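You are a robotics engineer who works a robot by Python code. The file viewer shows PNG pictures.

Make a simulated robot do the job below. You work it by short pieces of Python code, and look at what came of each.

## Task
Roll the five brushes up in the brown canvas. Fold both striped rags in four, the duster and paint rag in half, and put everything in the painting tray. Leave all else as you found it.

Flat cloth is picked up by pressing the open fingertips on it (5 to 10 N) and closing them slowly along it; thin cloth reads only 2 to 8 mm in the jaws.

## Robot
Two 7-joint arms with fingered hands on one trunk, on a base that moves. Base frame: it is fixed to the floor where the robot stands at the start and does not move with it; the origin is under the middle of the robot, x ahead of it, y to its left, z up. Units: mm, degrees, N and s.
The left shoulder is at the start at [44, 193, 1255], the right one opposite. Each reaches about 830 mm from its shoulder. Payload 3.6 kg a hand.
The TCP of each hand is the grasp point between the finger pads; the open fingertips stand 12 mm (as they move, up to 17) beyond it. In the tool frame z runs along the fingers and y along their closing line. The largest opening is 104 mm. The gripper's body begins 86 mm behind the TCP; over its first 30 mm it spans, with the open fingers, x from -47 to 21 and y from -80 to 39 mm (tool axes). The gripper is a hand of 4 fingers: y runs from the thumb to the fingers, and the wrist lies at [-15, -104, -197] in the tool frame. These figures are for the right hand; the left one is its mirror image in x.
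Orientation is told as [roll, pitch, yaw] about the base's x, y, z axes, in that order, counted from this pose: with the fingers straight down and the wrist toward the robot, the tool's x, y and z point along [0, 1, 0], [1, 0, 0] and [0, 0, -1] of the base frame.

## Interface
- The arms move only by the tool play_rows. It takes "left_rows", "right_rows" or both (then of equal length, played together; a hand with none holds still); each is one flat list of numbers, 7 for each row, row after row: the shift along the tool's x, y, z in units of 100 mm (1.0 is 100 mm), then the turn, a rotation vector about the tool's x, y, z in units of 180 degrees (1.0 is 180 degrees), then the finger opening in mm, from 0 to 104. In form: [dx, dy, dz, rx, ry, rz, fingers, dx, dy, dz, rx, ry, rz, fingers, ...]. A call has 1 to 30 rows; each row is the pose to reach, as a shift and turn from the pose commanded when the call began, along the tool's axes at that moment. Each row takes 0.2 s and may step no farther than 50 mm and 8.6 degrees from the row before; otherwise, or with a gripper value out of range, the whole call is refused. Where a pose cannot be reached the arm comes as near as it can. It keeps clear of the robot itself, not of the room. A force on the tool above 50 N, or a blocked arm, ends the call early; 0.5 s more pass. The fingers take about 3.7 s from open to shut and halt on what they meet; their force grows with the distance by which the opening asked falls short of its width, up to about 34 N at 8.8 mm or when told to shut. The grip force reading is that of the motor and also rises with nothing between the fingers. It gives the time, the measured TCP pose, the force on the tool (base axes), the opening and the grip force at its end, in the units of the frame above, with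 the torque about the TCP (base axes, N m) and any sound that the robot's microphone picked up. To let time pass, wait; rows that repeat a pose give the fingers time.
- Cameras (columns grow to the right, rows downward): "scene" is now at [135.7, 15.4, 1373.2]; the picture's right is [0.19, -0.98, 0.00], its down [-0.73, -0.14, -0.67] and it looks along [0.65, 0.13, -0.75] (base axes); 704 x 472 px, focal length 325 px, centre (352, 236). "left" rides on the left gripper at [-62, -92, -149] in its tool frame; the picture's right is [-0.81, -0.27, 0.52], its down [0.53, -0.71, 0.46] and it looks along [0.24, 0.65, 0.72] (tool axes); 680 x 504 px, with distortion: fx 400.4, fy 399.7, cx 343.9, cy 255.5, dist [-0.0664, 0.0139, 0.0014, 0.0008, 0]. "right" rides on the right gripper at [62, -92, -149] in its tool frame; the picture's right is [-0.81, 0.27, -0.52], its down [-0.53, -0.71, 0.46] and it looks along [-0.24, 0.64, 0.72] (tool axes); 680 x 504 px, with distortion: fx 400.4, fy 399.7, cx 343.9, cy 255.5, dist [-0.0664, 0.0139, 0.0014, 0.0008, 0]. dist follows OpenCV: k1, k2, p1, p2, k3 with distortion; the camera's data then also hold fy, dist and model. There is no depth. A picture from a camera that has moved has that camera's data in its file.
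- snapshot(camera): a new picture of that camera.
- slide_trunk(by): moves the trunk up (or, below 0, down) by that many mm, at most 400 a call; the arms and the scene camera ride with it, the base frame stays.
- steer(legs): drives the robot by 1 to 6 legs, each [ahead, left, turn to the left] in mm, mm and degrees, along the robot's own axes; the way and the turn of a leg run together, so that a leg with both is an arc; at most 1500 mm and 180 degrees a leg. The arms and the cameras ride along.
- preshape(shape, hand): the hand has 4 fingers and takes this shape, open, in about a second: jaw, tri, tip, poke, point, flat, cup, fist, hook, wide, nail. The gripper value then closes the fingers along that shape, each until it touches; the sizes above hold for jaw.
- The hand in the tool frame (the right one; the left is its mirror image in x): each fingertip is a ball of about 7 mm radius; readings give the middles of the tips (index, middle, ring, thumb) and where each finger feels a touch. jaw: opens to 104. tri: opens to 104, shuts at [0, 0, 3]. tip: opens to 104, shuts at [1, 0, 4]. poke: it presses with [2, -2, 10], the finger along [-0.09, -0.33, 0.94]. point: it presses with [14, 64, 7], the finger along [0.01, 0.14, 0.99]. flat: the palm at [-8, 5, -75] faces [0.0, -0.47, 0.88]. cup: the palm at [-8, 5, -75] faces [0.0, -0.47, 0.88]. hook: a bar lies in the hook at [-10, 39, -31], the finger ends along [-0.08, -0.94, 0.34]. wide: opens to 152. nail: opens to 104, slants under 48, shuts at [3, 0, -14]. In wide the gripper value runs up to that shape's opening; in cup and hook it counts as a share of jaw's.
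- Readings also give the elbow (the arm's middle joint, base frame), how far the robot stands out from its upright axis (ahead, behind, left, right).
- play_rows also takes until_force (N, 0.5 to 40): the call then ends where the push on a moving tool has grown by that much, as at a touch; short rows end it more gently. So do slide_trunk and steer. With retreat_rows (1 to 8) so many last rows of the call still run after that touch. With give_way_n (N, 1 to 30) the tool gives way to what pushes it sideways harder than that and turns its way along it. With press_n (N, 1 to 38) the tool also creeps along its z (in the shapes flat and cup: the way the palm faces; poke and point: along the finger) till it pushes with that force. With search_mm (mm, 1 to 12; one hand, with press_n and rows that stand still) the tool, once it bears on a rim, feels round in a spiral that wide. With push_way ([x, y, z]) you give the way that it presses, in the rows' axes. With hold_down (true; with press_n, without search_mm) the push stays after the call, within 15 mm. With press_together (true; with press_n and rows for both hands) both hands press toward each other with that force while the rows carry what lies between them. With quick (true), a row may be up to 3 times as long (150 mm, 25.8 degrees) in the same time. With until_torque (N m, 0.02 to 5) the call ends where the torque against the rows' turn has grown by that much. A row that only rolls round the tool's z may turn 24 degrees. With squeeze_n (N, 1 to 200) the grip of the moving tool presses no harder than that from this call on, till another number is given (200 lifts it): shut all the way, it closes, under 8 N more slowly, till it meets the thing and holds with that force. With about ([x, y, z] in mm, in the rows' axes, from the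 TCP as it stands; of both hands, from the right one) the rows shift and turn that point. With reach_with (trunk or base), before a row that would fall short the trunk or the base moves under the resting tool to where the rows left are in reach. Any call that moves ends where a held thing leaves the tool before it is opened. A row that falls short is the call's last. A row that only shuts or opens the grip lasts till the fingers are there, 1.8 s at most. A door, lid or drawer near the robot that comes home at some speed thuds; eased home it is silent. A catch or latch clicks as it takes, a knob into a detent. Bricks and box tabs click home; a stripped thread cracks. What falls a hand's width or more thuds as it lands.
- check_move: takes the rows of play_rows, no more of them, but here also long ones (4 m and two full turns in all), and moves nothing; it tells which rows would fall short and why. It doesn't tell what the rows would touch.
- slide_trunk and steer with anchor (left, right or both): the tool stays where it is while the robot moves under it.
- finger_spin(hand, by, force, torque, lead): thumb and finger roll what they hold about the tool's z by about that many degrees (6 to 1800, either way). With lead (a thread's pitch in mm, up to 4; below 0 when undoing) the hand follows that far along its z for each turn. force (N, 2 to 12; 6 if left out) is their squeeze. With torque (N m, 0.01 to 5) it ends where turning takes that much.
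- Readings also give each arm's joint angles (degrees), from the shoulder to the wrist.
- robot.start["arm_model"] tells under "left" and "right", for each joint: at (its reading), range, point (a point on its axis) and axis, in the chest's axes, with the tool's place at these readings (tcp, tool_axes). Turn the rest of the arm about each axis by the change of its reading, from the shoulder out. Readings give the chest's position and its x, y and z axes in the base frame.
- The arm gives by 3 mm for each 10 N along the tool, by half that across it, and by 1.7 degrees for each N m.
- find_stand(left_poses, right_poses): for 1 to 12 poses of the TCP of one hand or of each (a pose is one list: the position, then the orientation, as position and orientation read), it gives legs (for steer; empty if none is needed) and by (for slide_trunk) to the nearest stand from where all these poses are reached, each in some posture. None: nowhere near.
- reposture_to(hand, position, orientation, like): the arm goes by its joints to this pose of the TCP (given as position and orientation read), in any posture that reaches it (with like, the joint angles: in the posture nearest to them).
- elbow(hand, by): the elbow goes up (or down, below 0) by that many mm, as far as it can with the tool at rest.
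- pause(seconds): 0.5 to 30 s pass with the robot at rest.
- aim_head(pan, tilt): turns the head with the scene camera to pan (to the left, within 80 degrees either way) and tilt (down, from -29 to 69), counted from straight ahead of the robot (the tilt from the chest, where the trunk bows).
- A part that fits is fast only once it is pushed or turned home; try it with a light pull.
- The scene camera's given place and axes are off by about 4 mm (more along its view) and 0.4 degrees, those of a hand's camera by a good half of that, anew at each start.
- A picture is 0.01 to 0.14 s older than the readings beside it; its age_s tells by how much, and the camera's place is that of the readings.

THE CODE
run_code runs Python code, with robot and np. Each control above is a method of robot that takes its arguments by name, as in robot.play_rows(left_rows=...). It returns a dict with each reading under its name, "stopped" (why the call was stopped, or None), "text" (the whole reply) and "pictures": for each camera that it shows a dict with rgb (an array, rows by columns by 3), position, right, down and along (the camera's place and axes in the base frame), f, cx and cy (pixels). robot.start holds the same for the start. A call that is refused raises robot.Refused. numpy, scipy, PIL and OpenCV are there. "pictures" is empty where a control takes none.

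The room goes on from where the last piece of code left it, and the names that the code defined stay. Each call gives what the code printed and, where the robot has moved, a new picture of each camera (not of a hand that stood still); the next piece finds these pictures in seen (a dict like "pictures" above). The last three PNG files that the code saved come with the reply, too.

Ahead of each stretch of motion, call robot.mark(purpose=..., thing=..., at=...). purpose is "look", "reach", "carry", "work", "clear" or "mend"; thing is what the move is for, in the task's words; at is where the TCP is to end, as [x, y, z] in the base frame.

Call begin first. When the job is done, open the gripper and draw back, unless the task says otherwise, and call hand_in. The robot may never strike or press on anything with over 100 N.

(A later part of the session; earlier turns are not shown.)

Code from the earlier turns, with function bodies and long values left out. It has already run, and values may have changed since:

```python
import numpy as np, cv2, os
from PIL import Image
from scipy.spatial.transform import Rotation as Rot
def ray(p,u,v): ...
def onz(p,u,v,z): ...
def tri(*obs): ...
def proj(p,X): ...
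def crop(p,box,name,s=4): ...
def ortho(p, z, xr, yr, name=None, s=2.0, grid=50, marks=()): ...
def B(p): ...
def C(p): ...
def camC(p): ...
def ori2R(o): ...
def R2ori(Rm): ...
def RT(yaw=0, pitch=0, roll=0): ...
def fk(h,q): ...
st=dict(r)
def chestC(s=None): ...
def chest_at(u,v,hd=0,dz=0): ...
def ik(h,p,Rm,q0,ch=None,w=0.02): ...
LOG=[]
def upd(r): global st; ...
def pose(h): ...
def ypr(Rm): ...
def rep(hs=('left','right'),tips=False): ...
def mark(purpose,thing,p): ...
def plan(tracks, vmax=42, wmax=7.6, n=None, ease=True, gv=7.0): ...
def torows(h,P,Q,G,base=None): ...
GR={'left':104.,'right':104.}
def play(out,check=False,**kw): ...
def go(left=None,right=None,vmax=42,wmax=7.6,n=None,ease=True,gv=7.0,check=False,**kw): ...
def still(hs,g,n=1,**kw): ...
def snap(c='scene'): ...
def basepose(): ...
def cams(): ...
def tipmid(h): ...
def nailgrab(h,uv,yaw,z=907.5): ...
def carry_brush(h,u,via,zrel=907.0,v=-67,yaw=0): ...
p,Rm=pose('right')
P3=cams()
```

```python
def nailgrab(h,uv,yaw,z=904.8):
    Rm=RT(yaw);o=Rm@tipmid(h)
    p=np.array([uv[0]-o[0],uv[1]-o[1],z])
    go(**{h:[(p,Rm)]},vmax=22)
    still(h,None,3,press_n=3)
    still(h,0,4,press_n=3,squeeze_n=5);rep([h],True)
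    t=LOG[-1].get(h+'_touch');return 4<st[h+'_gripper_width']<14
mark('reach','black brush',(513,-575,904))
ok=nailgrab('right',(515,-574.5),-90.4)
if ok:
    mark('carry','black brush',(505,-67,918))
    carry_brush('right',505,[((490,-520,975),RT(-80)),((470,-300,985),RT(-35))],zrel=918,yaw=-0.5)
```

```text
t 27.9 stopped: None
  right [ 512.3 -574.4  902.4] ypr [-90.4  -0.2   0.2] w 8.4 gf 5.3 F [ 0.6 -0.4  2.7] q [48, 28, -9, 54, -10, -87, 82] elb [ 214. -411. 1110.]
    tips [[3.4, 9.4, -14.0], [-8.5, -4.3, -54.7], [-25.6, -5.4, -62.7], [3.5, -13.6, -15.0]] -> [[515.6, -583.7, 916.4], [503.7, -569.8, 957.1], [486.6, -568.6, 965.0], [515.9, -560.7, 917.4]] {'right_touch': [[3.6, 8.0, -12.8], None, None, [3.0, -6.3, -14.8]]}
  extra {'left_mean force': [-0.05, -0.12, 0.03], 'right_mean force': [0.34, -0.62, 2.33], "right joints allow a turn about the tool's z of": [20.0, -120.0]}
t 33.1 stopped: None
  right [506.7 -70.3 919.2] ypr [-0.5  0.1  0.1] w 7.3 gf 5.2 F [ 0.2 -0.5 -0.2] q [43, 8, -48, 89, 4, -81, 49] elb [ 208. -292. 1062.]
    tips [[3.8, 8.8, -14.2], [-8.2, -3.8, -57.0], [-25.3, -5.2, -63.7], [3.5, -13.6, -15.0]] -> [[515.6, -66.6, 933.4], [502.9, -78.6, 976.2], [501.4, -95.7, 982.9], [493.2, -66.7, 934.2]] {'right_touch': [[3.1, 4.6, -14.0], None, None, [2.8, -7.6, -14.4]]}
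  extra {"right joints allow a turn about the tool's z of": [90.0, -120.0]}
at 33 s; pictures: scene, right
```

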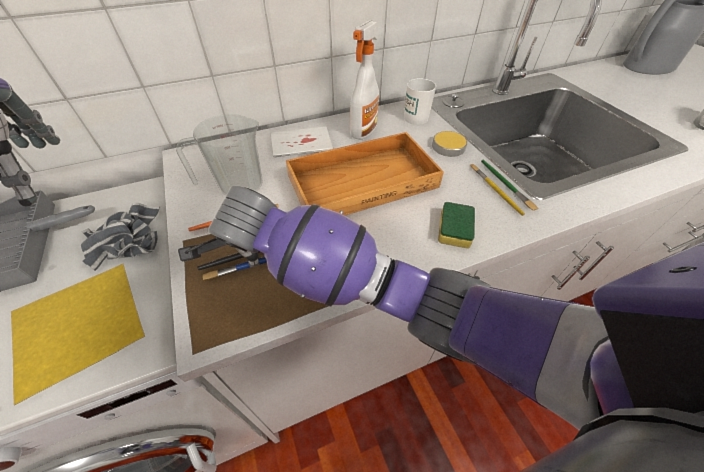

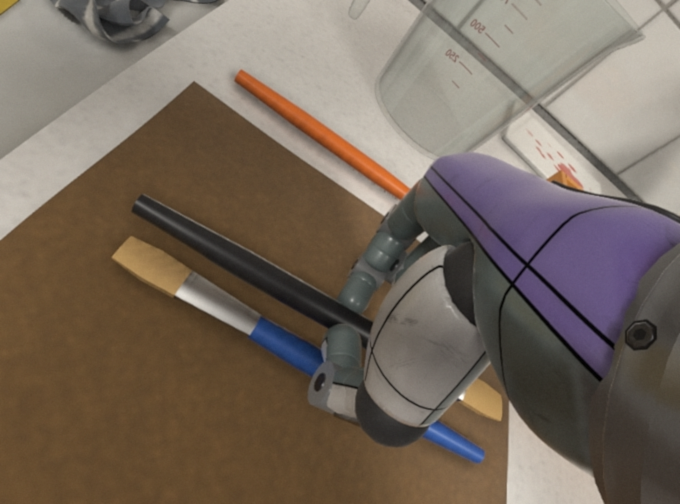

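```python
mark('clear','black brush',(506,-70,950))
still('right',20,1)
mark('reach','yellow brush',(499,-635,904))
p,Rm=pose('right')
go(right=[(p+[0,0,30],Rm,23),((475,-340,985),RT(-45),24),((497,-615,970),RT(-86),24),((498,-635,935),RT(-90),24)])
rep(['right'],True)
ortho(snap('right'),916.5,(440,640),(-720,-500),'o1.png',s=4,grid=20)
ortho(snap('scene'),918,(330,650),(-220,90),'o2.png',s=3,grid=20)
```

```text
t 38.9 stopped: None
  right [ 499.  -635.1  934.4] ypr [-89.8   0.1   0.3] w 22.8 gf 0.1 F [-0.1  0.1  0. ] q [49, 35, -9, 53, -4, -85, 76] elb [ 207. -445. 1132.]
    tips [[2.9, 18.4, -13.5], [-8.2, -4.1, -47.2], [-25.3, -6.6, -55.1], [2.8, -20.3, -14.6]] -> [[501.9, -653.5, 947.9], [490.6, -631.1, 981.6], [473.4, -628.7, 989.4], [501.7, -614.8, 949.0]] {}
  extra {"right joints allow a turn about the tool's z of": [20.0, -110.0]}
at 39 s; pictures: scene, right, o1.png, o2.png
```

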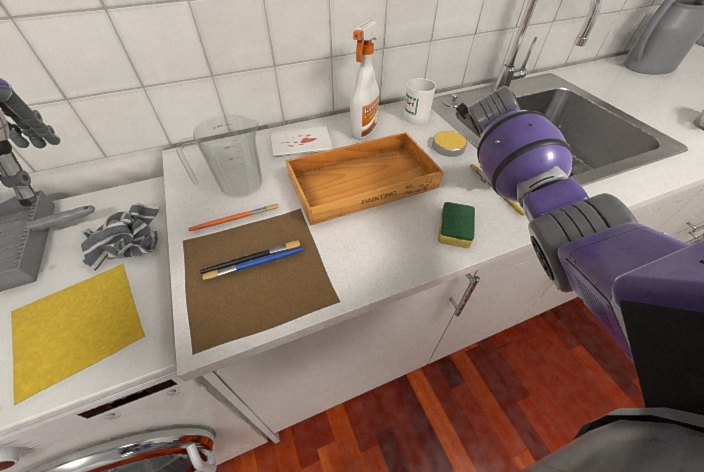

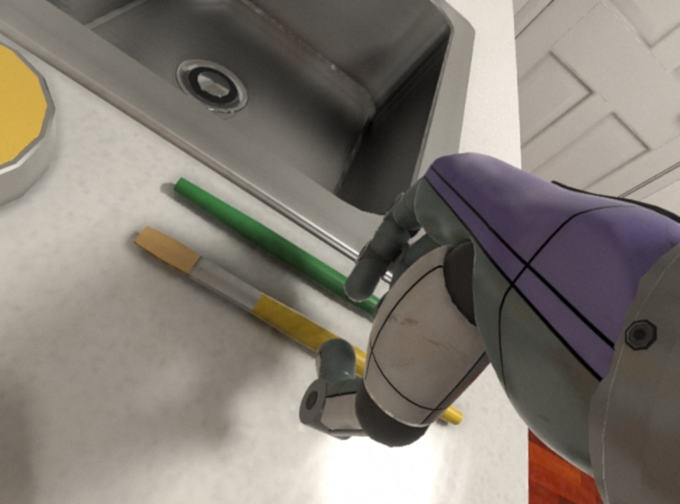

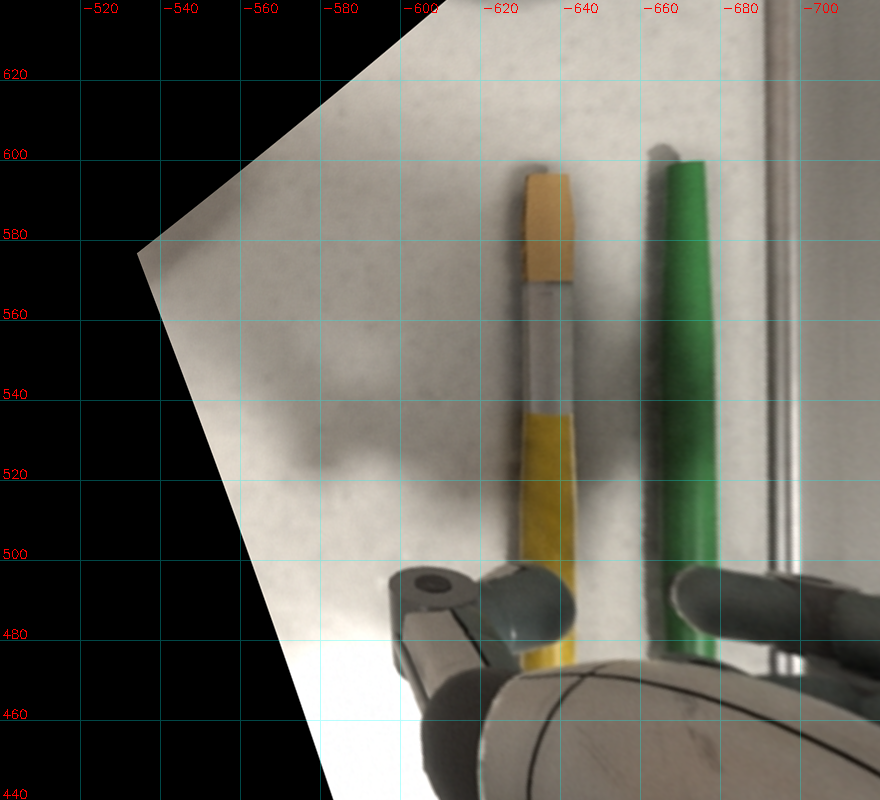

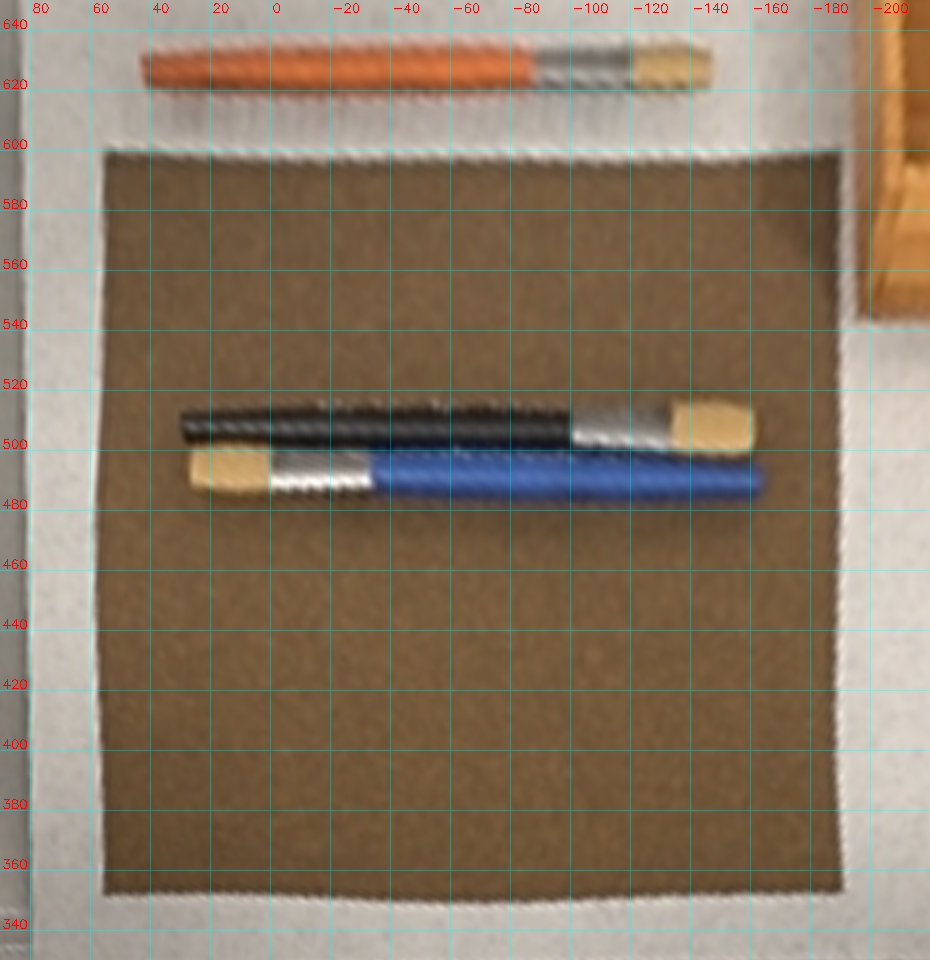

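```python
ok=nailgrab('right',(501,-635),-90.2)
if ok:
    mark('carry','yellow brush',(520,-67,918))
    carry_brush('right',519,[((485,-570,975),RT(-80)),((475,-310,985),RT(-35))],zrel=917.5,yaw=0)
    crop(snap('right'),(0,0,680,504),'c1.png',1)
    if 4<st['right_gripper_width']<14:
        mark('clear','yellow brush',(520,-70,950))
        still('right',20,1)
        mark('reach','green brush',(502,-670,904))
        p,Rm=pose('right')
        go(right=[(p+[0,0,30],Rm,22),((480,-360,985),RT(-45),22),((499,-650,970),RT(-86),22),((501,-670,935),RT(-90),22)])
        rep(['right'],True)
        ortho(snap('right'),916.5,(440,640),(-740,-580),'o1.png',s=4,grid=20)
        ortho(snap('scene'),918,(330,650),(-220,90),'o2.png',s=3,grid=20)
```

```text
t 43.3 stopped: None
  right [ 498.2 -635.9  908.2] ypr [-90.3  -0.   -0.2] w 5.9 gf 4.9 F [ 0.7 -0.3  3.1] q [50, 34, -10, 47, -5, -81, 77] elb [ 212. -438. 1130.]
    tips [[4.5, 8.9, -12.8], [-9.1, -3.7, -57.1], [-25.2, -5.2, -63.9], [3.3, -12.9, -14.8]] -> [[502.7, -644.8, 921.0], [489.3, -632.1, 965.3], [473.2, -630.5, 972.2], [501.6, -623.0, 923.0]] {'right_touch': [[0.5, 4.7, -7.4], None, None, [-1.1, -7.3, -8.1]]}
  extra {'left_mean force': [-0.06, -0.28, 0.17], 'right_mean force': [0.74, -0.21, 3.13], "right joints allow a turn about the tool's z of": [10.0, -100.0]}
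t 48.8 stopped: None
  right [521.3 -71.  917.4] ypr [-0.   0.  -0.2] w 5.6 gf 5.0 F [0. 0. 0.] q [44, 6, -46, 85, 3, -79, 46] elb [ 212. -283. 1064.]
    tips [[4.1, 7.8, -14.9], [-9.1, -3.7, -57.1], [-24.9, -5.1, -64.4], [2.9, -13.7, -13.9]] -> [[529.1, -66.8, 932.3], [517.6, -79.9, 974.5], [516.2, -95.6, 981.9], [507.6, -68.0, 931.3]] {'right_touch': [[-0.4, 3.4, -8.3], None, None, [-0.7, -9.6, -7.4]]}
  extra {"right joints allow a turn about the tool's z of": [80.0, -110.0]}
t 54.6 stopped: None
  right [ 499.8 -670.1  934.4] ypr [-89.7   0.2   0.1] w 21.3 gf 0.1 F [ 0.1 -0.1  0. ] q [55, 37, -11, 41, -2, -78, 73] elb [ 219. -452. 1155.]
    tips [[3.1, 18.3, -13.6], [-9.7, -4.2, -47.4], [-25.1, -7.2, -56.1], [2.4, -18.8, -14.4]] -> [[503.0, -688.4, 947.9], [490.0, -666.1, 981.8], [474.6, -663.2, 990.5], [502.1, -651.3, 948.9]] {}
  extra {"right joints allow a turn about the tool's z of": [10.0, -90.0]}
at 55 s; pictures: scene, right, c1.png, o1.png, o2.png
```

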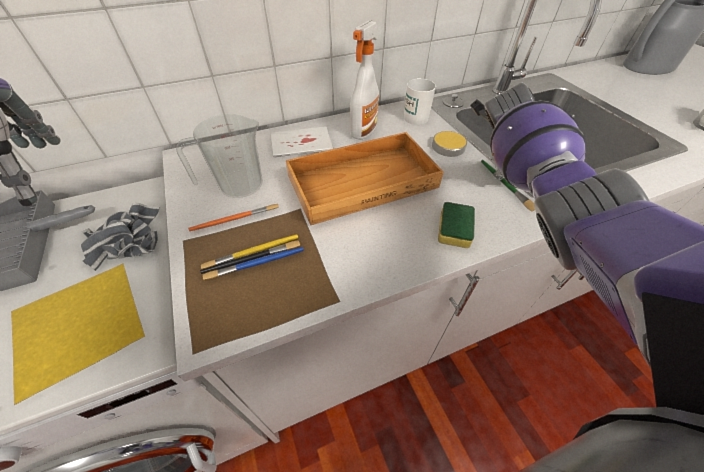

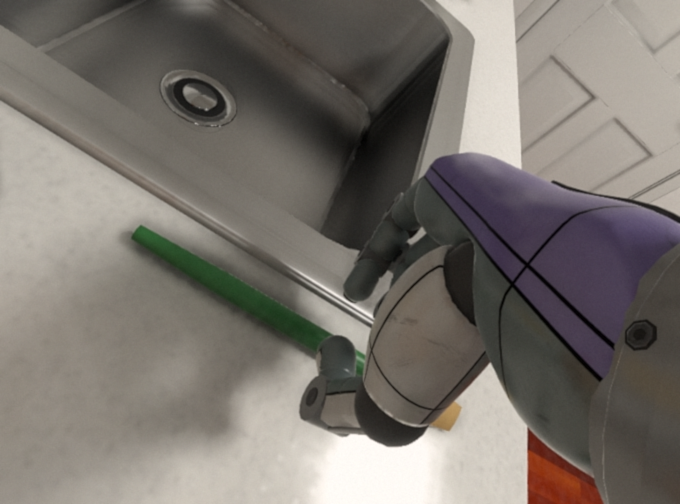

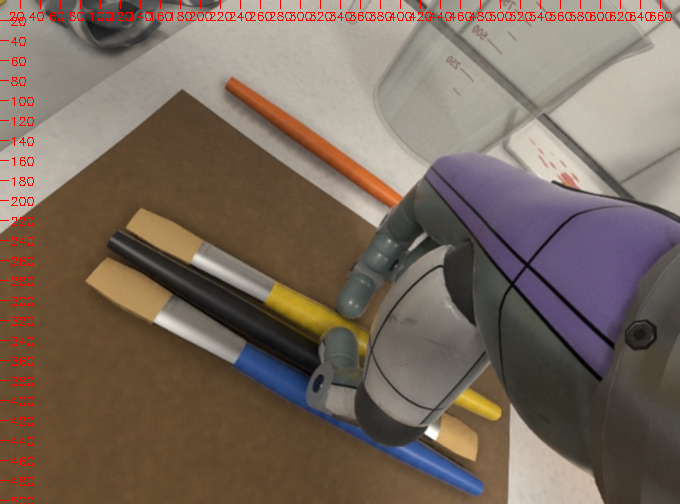

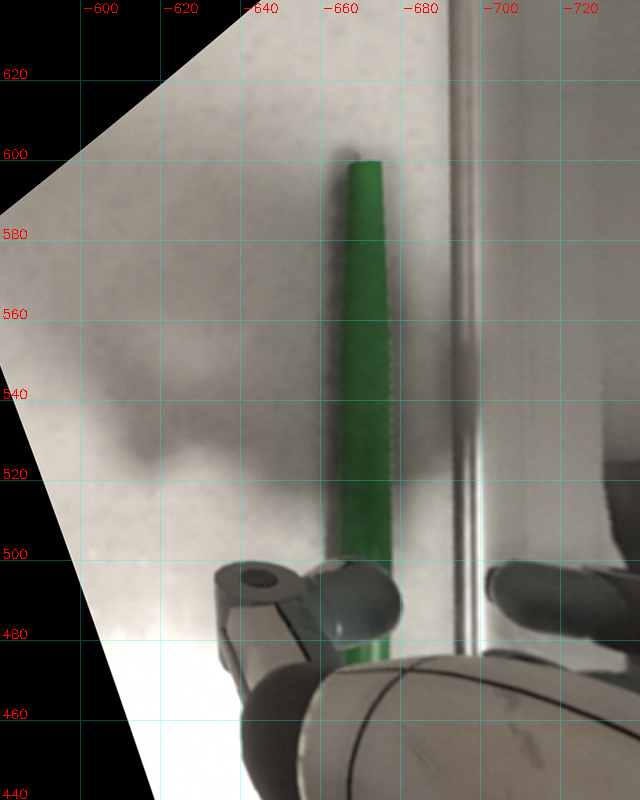

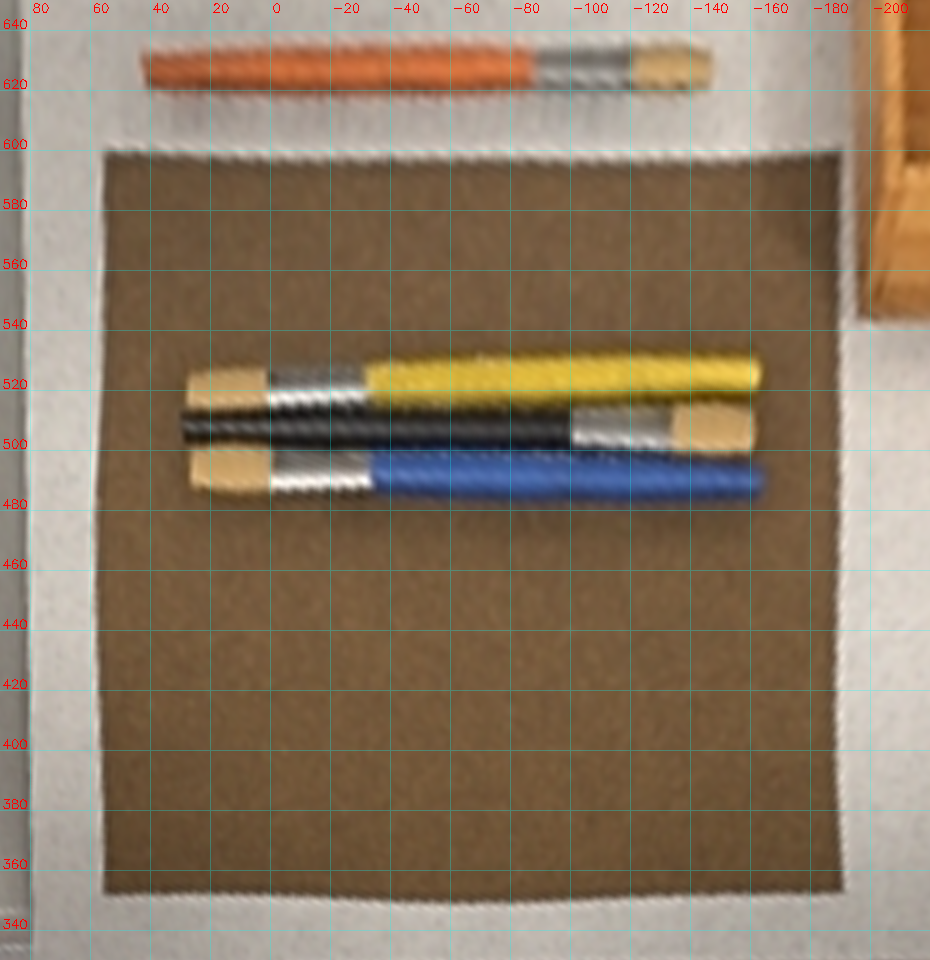

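```python
ok=nailgrab('right',(504,-670),-90)
if ok:
    mark('carry','green brush',(499,-67,917))
    carry_brush('right',497.5,[((485,-600,975),RT(-80)),((470,-320,985),RT(-35))],zrel=916.5,yaw=-0.7)
```

```text
t 58.5 stopped: None
  right [ 502.  -669.9  903.1] ypr [-90.2  -0.3   0. ] w 8.4 gf 5.0 F [ 0.1 -0.3  2.3] q [58, 34, -13, 30, -4, -70, 76] elb [ 233. -440. 1161.]
    tips [[4.0, 10.0, -14.2], [-9.4, -3.2, -56.2], [-25.3, -7.1, -63.3], [3.1, -13.2, -15.0]] -> [[505.9, -679.9, 917.4], [492.6, -666.4, 959.3], [476.7, -662.4, 966.4], [505.1, -656.7, 918.0]] {'right_touch': [[3.8, 4.2, -15.0], None, None, [3.0, -5.3, -14.8]]}
  extra {'left_mean force': [0.0, -0.04, 0.31], 'right_mean force': [-0.02, -0.54, 2.77], "right joints allow a turn about the tool's z of": [0.0, -80.0]}
t 64.2 stopped: None
  right [500.6 -70.7 916.3] ypr [-0.8  0.1  0.4] w 7.7 gf 5.3 F [ 0.3 -0.1  0.2] q [42, 8, -48, 90, 3, -82, 49] elb [ 203. -294. 1058.]
    tips [[3.1, 10.4, -13.9], [-8.3, -1.9, -57.2], [-26.0, -4.4, -64.0], [3.6, -11.6, -14.8]] -> [[511.1, -67.9, 930.2], [498.7, -79.4, 973.4], [495.9, -97.1, 980.1], [489.1, -67.1, 931.1]] {'right_touch': [[3.0, 4.5, -14.0], None, None, [2.8, -5.8, -14.9]]}
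  extra {"right joints allow a turn about the tool's z of": [90.0, -120.0]}
at 64 s; pictures: scene, right
```

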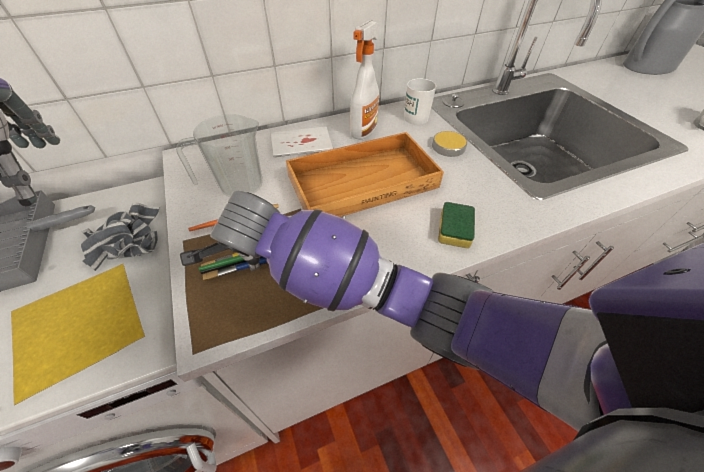

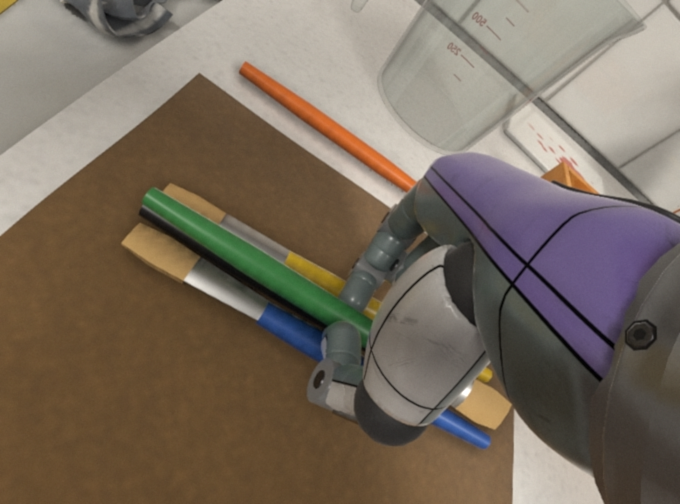

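```python
mark('clear','green brush',(520,-68,950))
still('right',20,1)
p,Rm=pose('right')
go(right=[(p+[0,0,22],Rm,22),((545,-64,955),RT(0),23)])
rep(['right'],True)
pr=snap('right');ps=snap('scene')
def toolview(p,h,x0,name,s=5):
    P,Rm=pose(h);ys=np.arange(-110,100,1/s);zs=np.arange(-130,30,1/s);Y,Z=np.meshgrid(ys,zs)
    X=np.stack([np.full(Y.size,x0),Y.ravel(),Z.ravel()],1)@Rm.T+P
    uv=proj(p,X).astype(np.float32);a=cv2.remap(p['rgb'],uv[:,0].reshape(Y.shape),uv[:,1].reshape(Y.shape),cv2.INTER_CUBIC)
    for y in range(-100,100,20):
        cv2.line(a,(int((y+110)*s),0),(int((y+110)*s),a.shape[0]),(0,255,255),1);cv2.putText(a,str(y),(int((y+110)*s),12),0,.4,(255,0,0),1)
    for z in range(-120,30,20):
        cv2.line(a,(0,int((z+130)*s)),(a.shape[1],int((z+130)*s)),(0,255,255),1);cv2.putText(a,str(z),(0,int((z+130)*s)),0,.4,(255,0,0),1)
    Image.fromarray(a).save(name)
toolview(pr,'right',5,'c1.png')
ortho(pr,916.5,(450,720),(-200,90),'o1.png',s=3,grid=20)
ortho(P3['scene'],1058,(600,850),(-200,50),'o2.png',s=3,grid=20)
```

```text
t 66.8 stopped: None
  right [545.2 -64.4 955. ] ypr [-0.3  0.1 -0.4] w 22.4 gf 0.1 F [ 0.1 -0.3 -0.2] q [50, 5, -46, 81, 7, -82, 45] elb [ 239. -275. 1089.]
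    tips [[3.0, 19.4, -12.6], [-8.4, -3.2, -47.3], [-24.5, -7.3, -56.4], [2.2, -18.8, -14.9]] -> [[564.7, -61.4, 967.5], [542.1, -72.5, 1002.4], [537.9, -88.5, 1011.6], [526.5, -62.0, 969.9]] {}
  extra {"right joints allow a turn about the tool's z of": [70.0, -100.0]}
at 67 s; pictures: scene, right, c1.png, o1.png, o2.png
```

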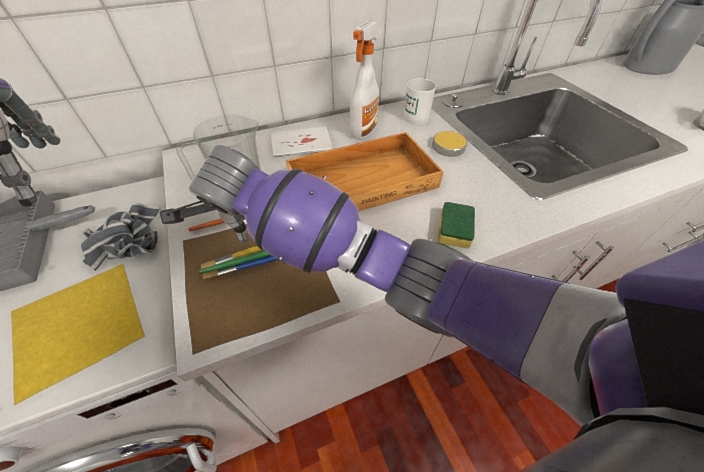

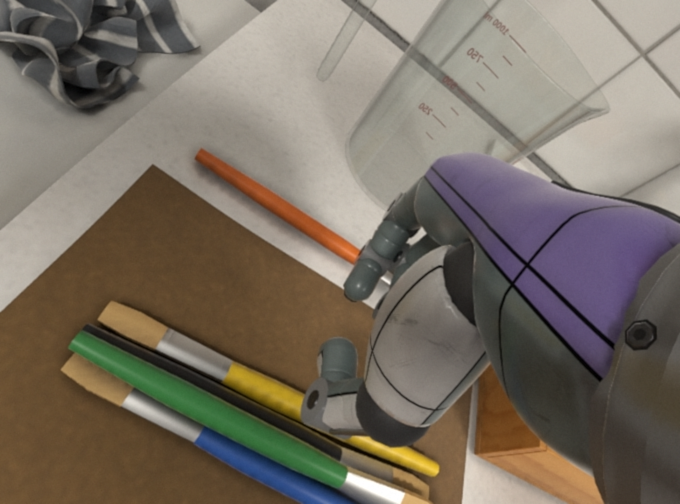

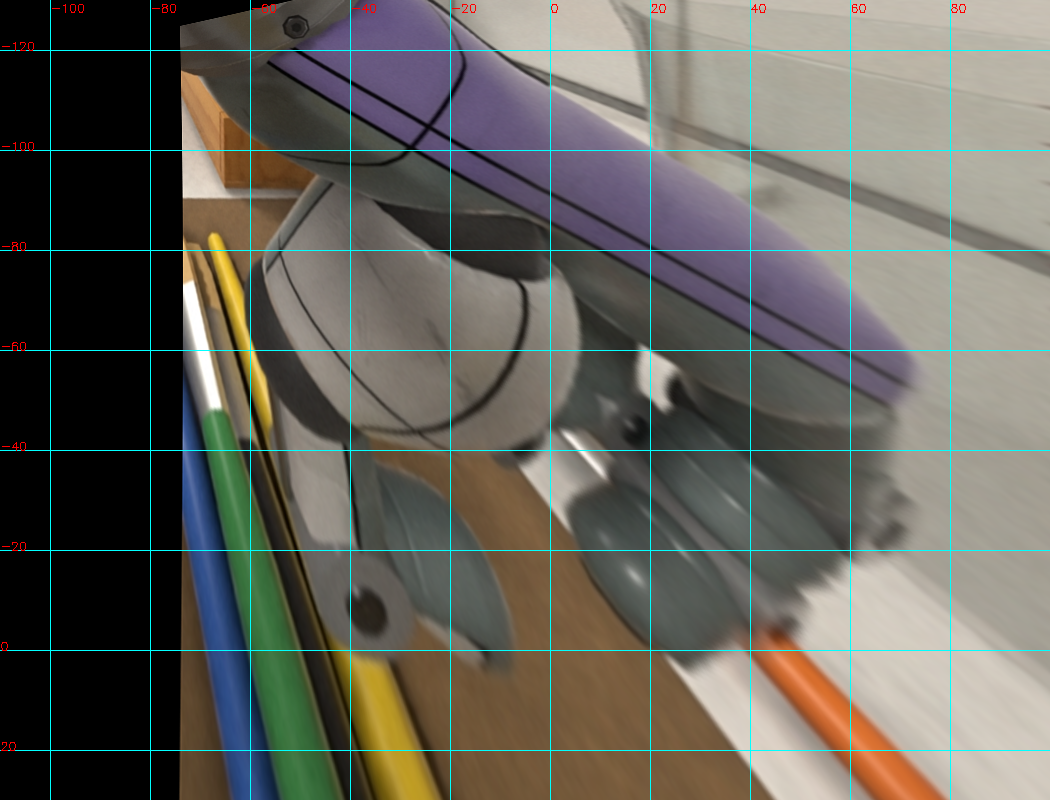

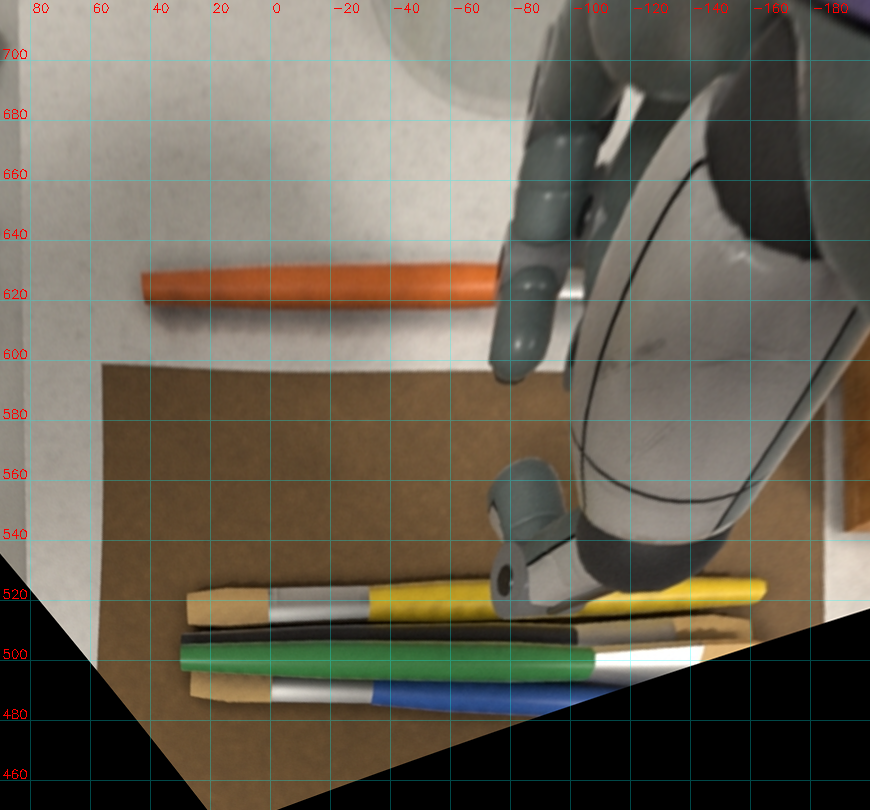

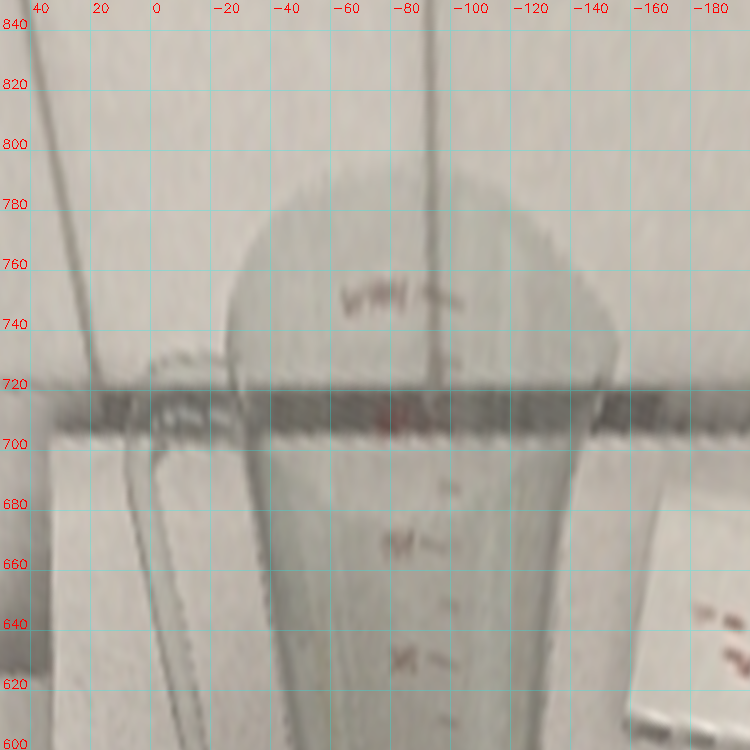

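```python
mark('reach','orange brush',(626,-54,905))
Rm=RT(0,-6);o=Rm@tipmid('right');p=np.array([624.5-o[0],-52-o[1],905.5])
go(right=[(p+[-6,0,24],Rm),(p,Rm)],vmax=26)
still('right',None,3,press_n=3)
still('right',0,4,press_n=3,squeeze_n=5);rep(['right'],True)
if 4<st['right_gripper_width']<14:
    mark('carry','orange brush',(514,-69,918))
    carry_brush('right',514,[],zrel=918.5,yaw=0.3,v=-66)
```

```text
t 71.0 stopped: None
  right [625.  -53.9 904.2] ypr [ 0.2 -6.1  0.1] w 6.6 gf 4.9 F [-0.3 -0.4  3.5] q [59, -2, -52, 49, 5, -56, 48] elb [ 265. -235. 1124.]
    tips [[3.7, 8.3, -12.6], [-7.8, -3.3, -54.6], [-24.4, -7.5, -62.8], [3.2, -13.7, -15.4]] -> [[631.9, -50.2, 917.6], [616.0, -61.8, 958.1], [611.0, -78.4, 965.8], [609.7, -50.8, 918.1]] {'right_touch': [[3.6, 5.4, -14.5], None, None, [1.9, -9.2, -12.6]]}
  extra {'left_mean force': [-0.14, 0.04, 0.31], 'right_mean force': [-0.1, -0.39, 1.99], "right joints allow a turn about the tool's z of": [30.0, -50.0]}
t 73.7 stopped: None
  right [516.3 -69.8 918.2] ypr [ 0.2  0.1 -0.2] w 6.3 gf 5.2 F [ 0.1 -0.1  0.2] q [46, 9, -52, 86, 7, -80, 50] elb [ 221. -298. 1073.]
    tips [[3.7, 8.3, -12.6], [-7.8, -2.3, -57.3], [-24.1, -4.6, -64.8], [2.7, -12.8, -14.9]] -> [[524.6, -66.0, 930.8], [514.2, -77.4, 975.5], [511.9, -93.7, 983.1], [503.5, -67.1, 933.1]] {'right_touch': [[4.2, 4.2, -12.2], None, None, [3.7, -7.2, -13.9]]}
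  extra {"right joints allow a turn about the tool's z of": [80.0, -110.0]}
at 74 s; pictures: scene, right
```

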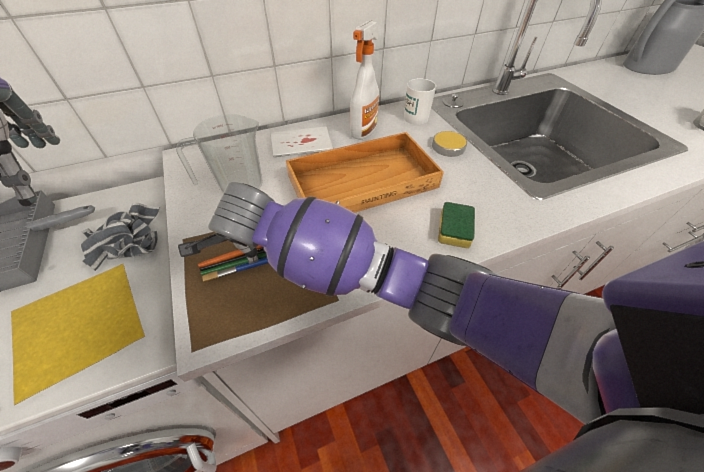

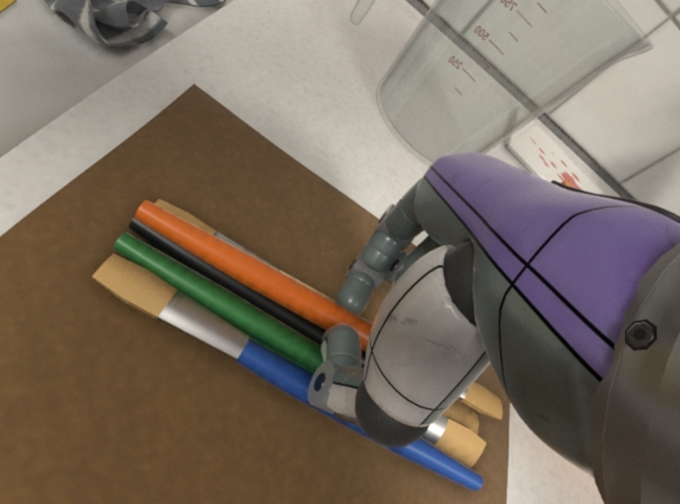

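```python
def RP(h,pitch=0,yaw=6,roll=7):
    s=1 if h=='right' else -1
    return Rot.from_euler('y',pitch,degrees=True).as_matrix()@RT(s*yaw,0,s*roll)
mark('clear','orange brush',(545,-130,975))
still('right',18,1)
p,Rm=pose('right')
go(right=[(p+[0,0,25],Rm,24),((550,-132,985),RP('right'),34)])
upd(robot.preshape(shape='jaw',hand='right'));GR['right']=104.
rep(['right'],True)
ortho(snap('right'),920,(420,650),(-220,90),'o1.png',s=3,grid=20)
ortho(snap('scene'),920,(330,650),(-220,90),'o2.png',s=3,grid=20)
```

```text
t 77.6 stopped: None
  right [ 550.2 -131.5  985. ] ypr [ 6.  -0.1  7.2] w 92.4 gf 0.0 F [0.1 0.1 0.1] q [50, 19, -42, 91, 25, -76, 38] elb [ 232. -355. 1098.]
    tips [[6.2, 56.6, 2.7], [-10.9, 52.4, 4.1], [-27.5, 50.4, 2.2], [1.6, -57.6, 2.1]] -> [[605.8, -119.1, 983.2], [603.4, -136.3, 979.7], [603.1, -153.1, 979.5], [492.7, -135.7, 983.0]] {}
at 78 s; pictures: scene, right, o1.png, o2.png
```

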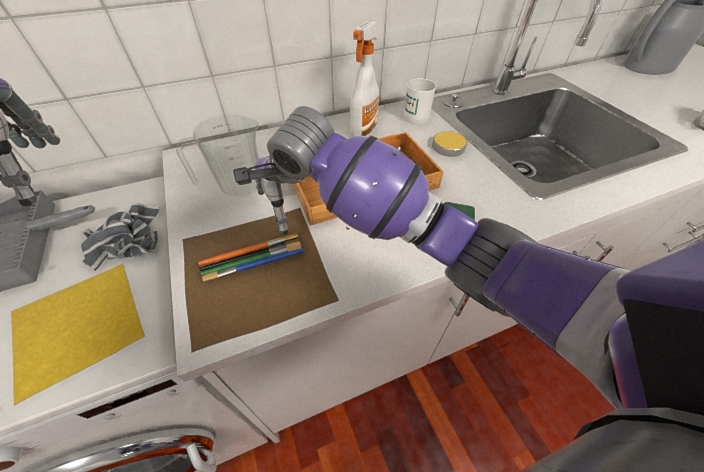

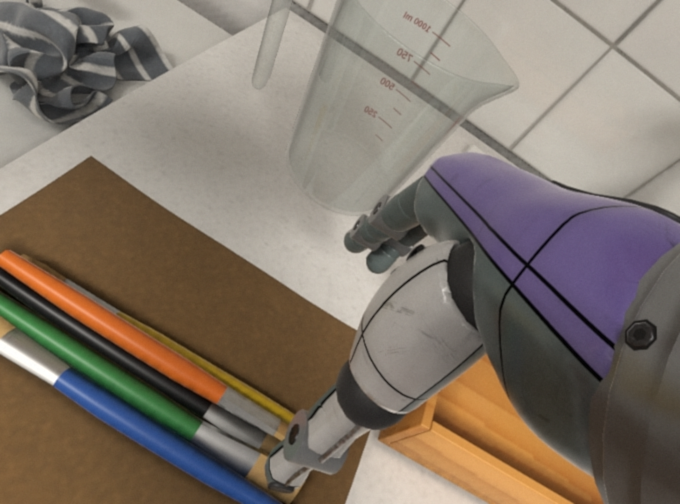

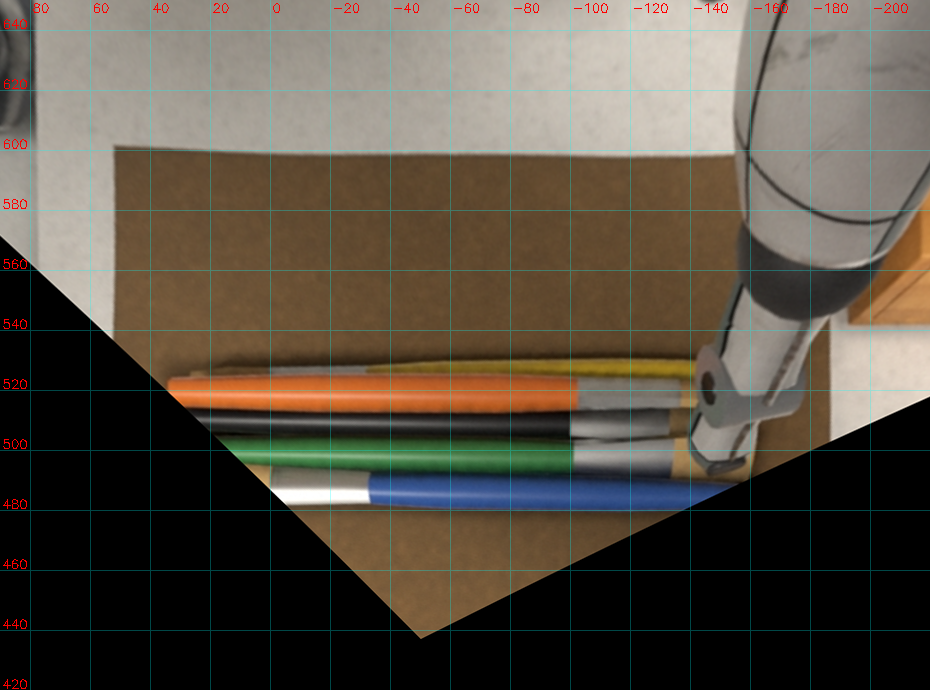

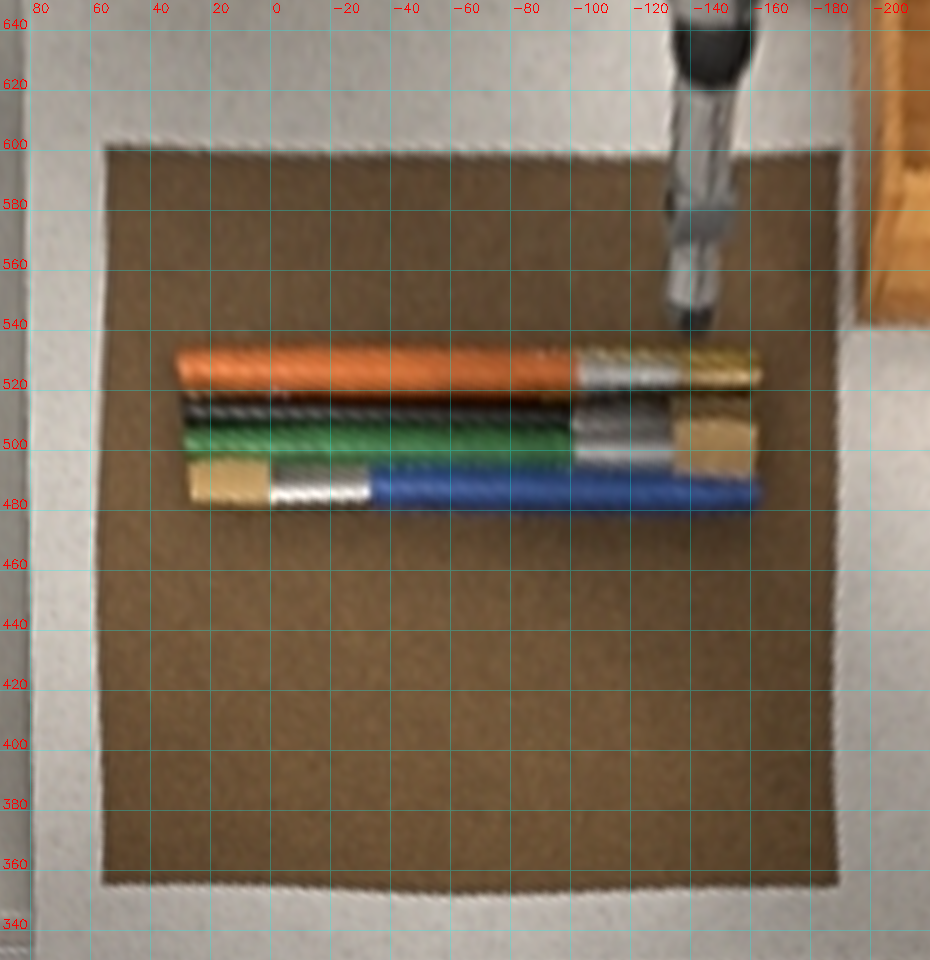

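```python
mark('reach','brown canvas, far edge',(571,-132,924))
L_=[((560,30,1020),RP('left'),58),((571,-2,936),RP('left'),30)]
R_=[((562,-132,968),RP('right'),58),((571,-132,936),RP('right'),30)]
go(left=L_,right=R_,check=True)
go(left=L_,right=R_,gv=5.6)
rep(tips=True)
```

```text
13 rows; every row is in reach
left fingertips at the last pose, as now bent (base frame): [[602.0, 177.0, 933.0], [600.0, 193.0, 930.0], [597.0, 211.0, 932.0], [486.0, 159.0, 934.0]]
right fingertips at the last pose, as now bent (base frame): [[635.0, 77.0, 934.0], [640.0, 61.0, 931.0], [645.0, 45.0, 932.0], [529.0, 24.0, 934.0]]
t 81.2 stopped: None
  left [569.9  -2.1 935.7] ypr [-6.   0.1 -7.1] w 29.0 gf 0.0 F [0.  0.  0.2] q [52, 22, -48, 81, 29, -64, 37] elb [ 232.  211. 1106.]
    tips [[-6.1, 20.5, 3.4], [10.5, 20.8, 3.4], [27.1, 22.7, 0.4], [0.3, -21.6, 2.8]] -> [[589.7, -10.7, 933.0], [591.7, 5.7, 931.0], [595.3, 22.2, 931.9], [548.5, 0.1, 932.9]] {}
  right [ 571.1 -132.3  935.9] ypr [ 6.  -0.1  7.2] w 29.0 gf 0.0 F [ 0.1 -0.3 -0.2] q [50, 17, -42, 80, 24, -67, 35] elb [ 232. -341. 1093.]
    tips [[5.4, 19.7, 4.6], [-10.9, 21.0, 3.8], [-28.3, 22.8, -0.5], [-0.6, -20.7, 3.0]] -> [[590.1, -124.3, 932.0], [593.1, -140.4, 930.8], [596.7, -157.9, 932.9], [550.6, -134.7, 932.8]] {}
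  extra {"left joints allow a turn about the tool's z of": [80.0, -90.0], "right joints allow a turn about the tool's z of": [90.0, -80.0]}
at 81 s; pictures: scene, right, left
```

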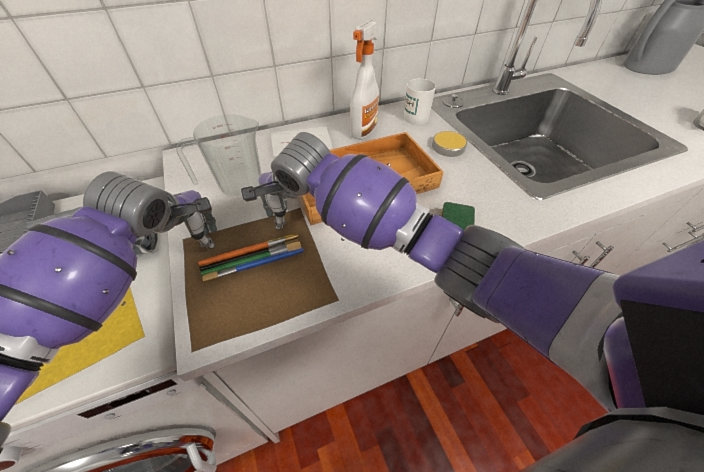

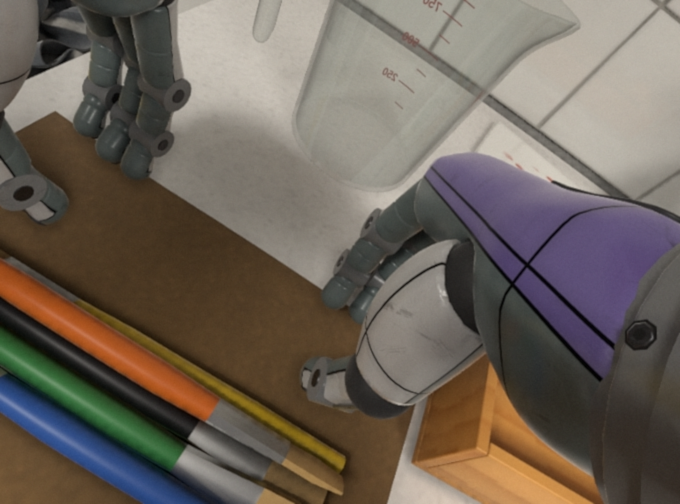

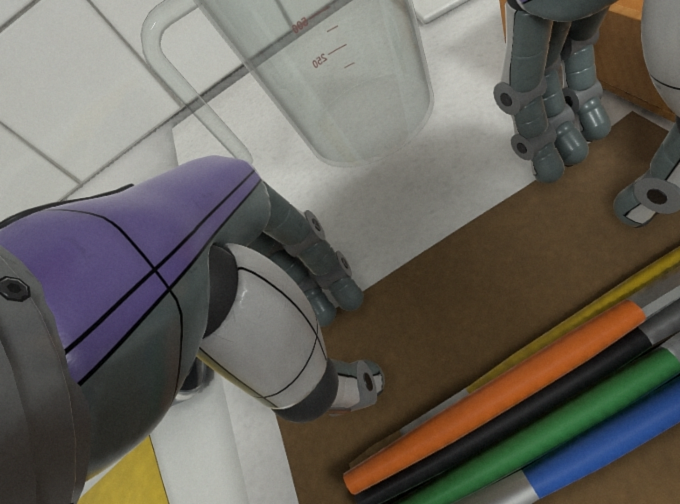

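```python
go(left=[((572.5,-2,923.5),RP('left',-2))],right=[((572.5,-132,923.5),RP('right',-2))],vmax=10)
still(['left','right'],None,4,press_n=6);rep(tips=True)
def closerows(hs,gs,shift=None,**kw):
    a={}
    for h in hs:
        p,Rm=pose(h);rows=[]
        for i,g in enumerate(gs):
            d=np.zeros(3) if shift is None else np.array(shift[h] if isinstance(shift,dict) else shift,float)*min(1,(GR[h]-g)/max(GR[h],1e-6))
            rows+=list(Rm.T@d/100)+[0,0,0,float(g)]
        a[h+'_rows']=[float(x) for x in rows]
    r=upd(robot.play_rows(**a,**kw))
    for h in hs: GR[h]=float(gs[-1])
    if r['stopped']: print('STOPPED',r['stopped'])
    return r
mark('work','brown canvas, far edge',(566,-132,922))
closerows(['left','right'],[26,22,18,14,10,5,0,0,0],shift=(-7,0,0),press_n=6,squeeze_n=20);rep(tips=True)
```

```text
t 83.5 stopped: None
  left [572.7  -2.7 922.9] ypr [-6.  -1.7 -6.8] w 28.3 gf 0.0 F [-0.5  0.9  6.2] q [51, 21, -48, 79, 27, -61, 38] elb [ 228.  208. 1100.]
    tips [[-6.3, 22.0, 3.7], [11.2, 22.7, 4.4], [27.1, 22.7, 0.4], [0.1, -23.5, 3.0]] -> [[593.9, -11.7, 920.6], [596.5, 5.4, 917.9], [598.2, 21.6, 920.0], [549.4, -0.6, 919.2]] {}
  right [ 572.6 -131.4  923.2] ypr [ 6.  -1.9  6.3] w 30.4 gf 0.0 F [ 0.2 -0.7  6.3] q [48, 16, -43, 79, 21, -64, 35] elb [ 227. -339. 1087.]
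    tips [[6.3, 20.7, 3.4], [-10.7, 21.8, 4.5], [-28.3, 22.8, -0.5], [0.3, -22.1, 1.7]] -> [[592.5, -122.6, 921.2], [595.5, -139.2, 918.3], [598.2, -157.0, 921.3], [550.6, -133.2, 920.8]] {}
  extra {'left_mean force': [-0.68, 0.29, 5.44], 'right_mean force': [0.12, -0.46, 4.7], "left joints allow a turn about the tool's z of": [80.0, -90.0], "right joints allow a turn about the tool's z of": [90.0, -80.0]}
t 86.8 stopped: None
  left [566.8  -3.  922.4] ypr [-6.  -2.1 -6.7] w 0.0 gf 0.0 F [1.3 0.4 7.6] q [50, 22, -48, 82, 26, -62, 38] elb [ 224.  212. 1097.]
    tips [[-6.4, 6.9, 4.0], [10.6, 4.2, 3.0], [28.3, -0.2, 0.3], [0.4, -4.2, 2.8]] -> [[573.1, -10.5, 919.4], [572.2, 6.7, 918.3], [569.7, 24.9, 918.8], [562.8, -2.5, 919.4]] {'left_touch': [None, [12.0, 0.6, 9.2], None, None]}
  right [ 566.3 -130.3  921.3] ypr [ 6.  -2.3  6.4] w 3.8 gf 20.1 F [ 0.9 -0.3  5.8] q [47, 17, -43, 81, 20, -64, 36] elb [ 222. -342. 1083.]
    tips [[4.8, 8.7, 3.5], [-10.4, 4.7, 2.5], [-27.5, 3.4, -0.3], [-1.2, 1.1, -0.8]] -> [[574.5, -124.3, 918.7], [572.1, -139.8, 917.8], [572.6, -157.2, 918.7], [567.5, -131.5, 922.0]] {}
  extra {'left_mean force': [0.93, 0.26, 4.52], 'right_mean force': [1.14, 0.48, 5.47], "left joints allow a turn about the tool's z of": [80.0, -90.0], "right joints allow a turn about the tool's z of": [80.0, -80.0]}
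at 87 s; pictures: scene, right, left
```

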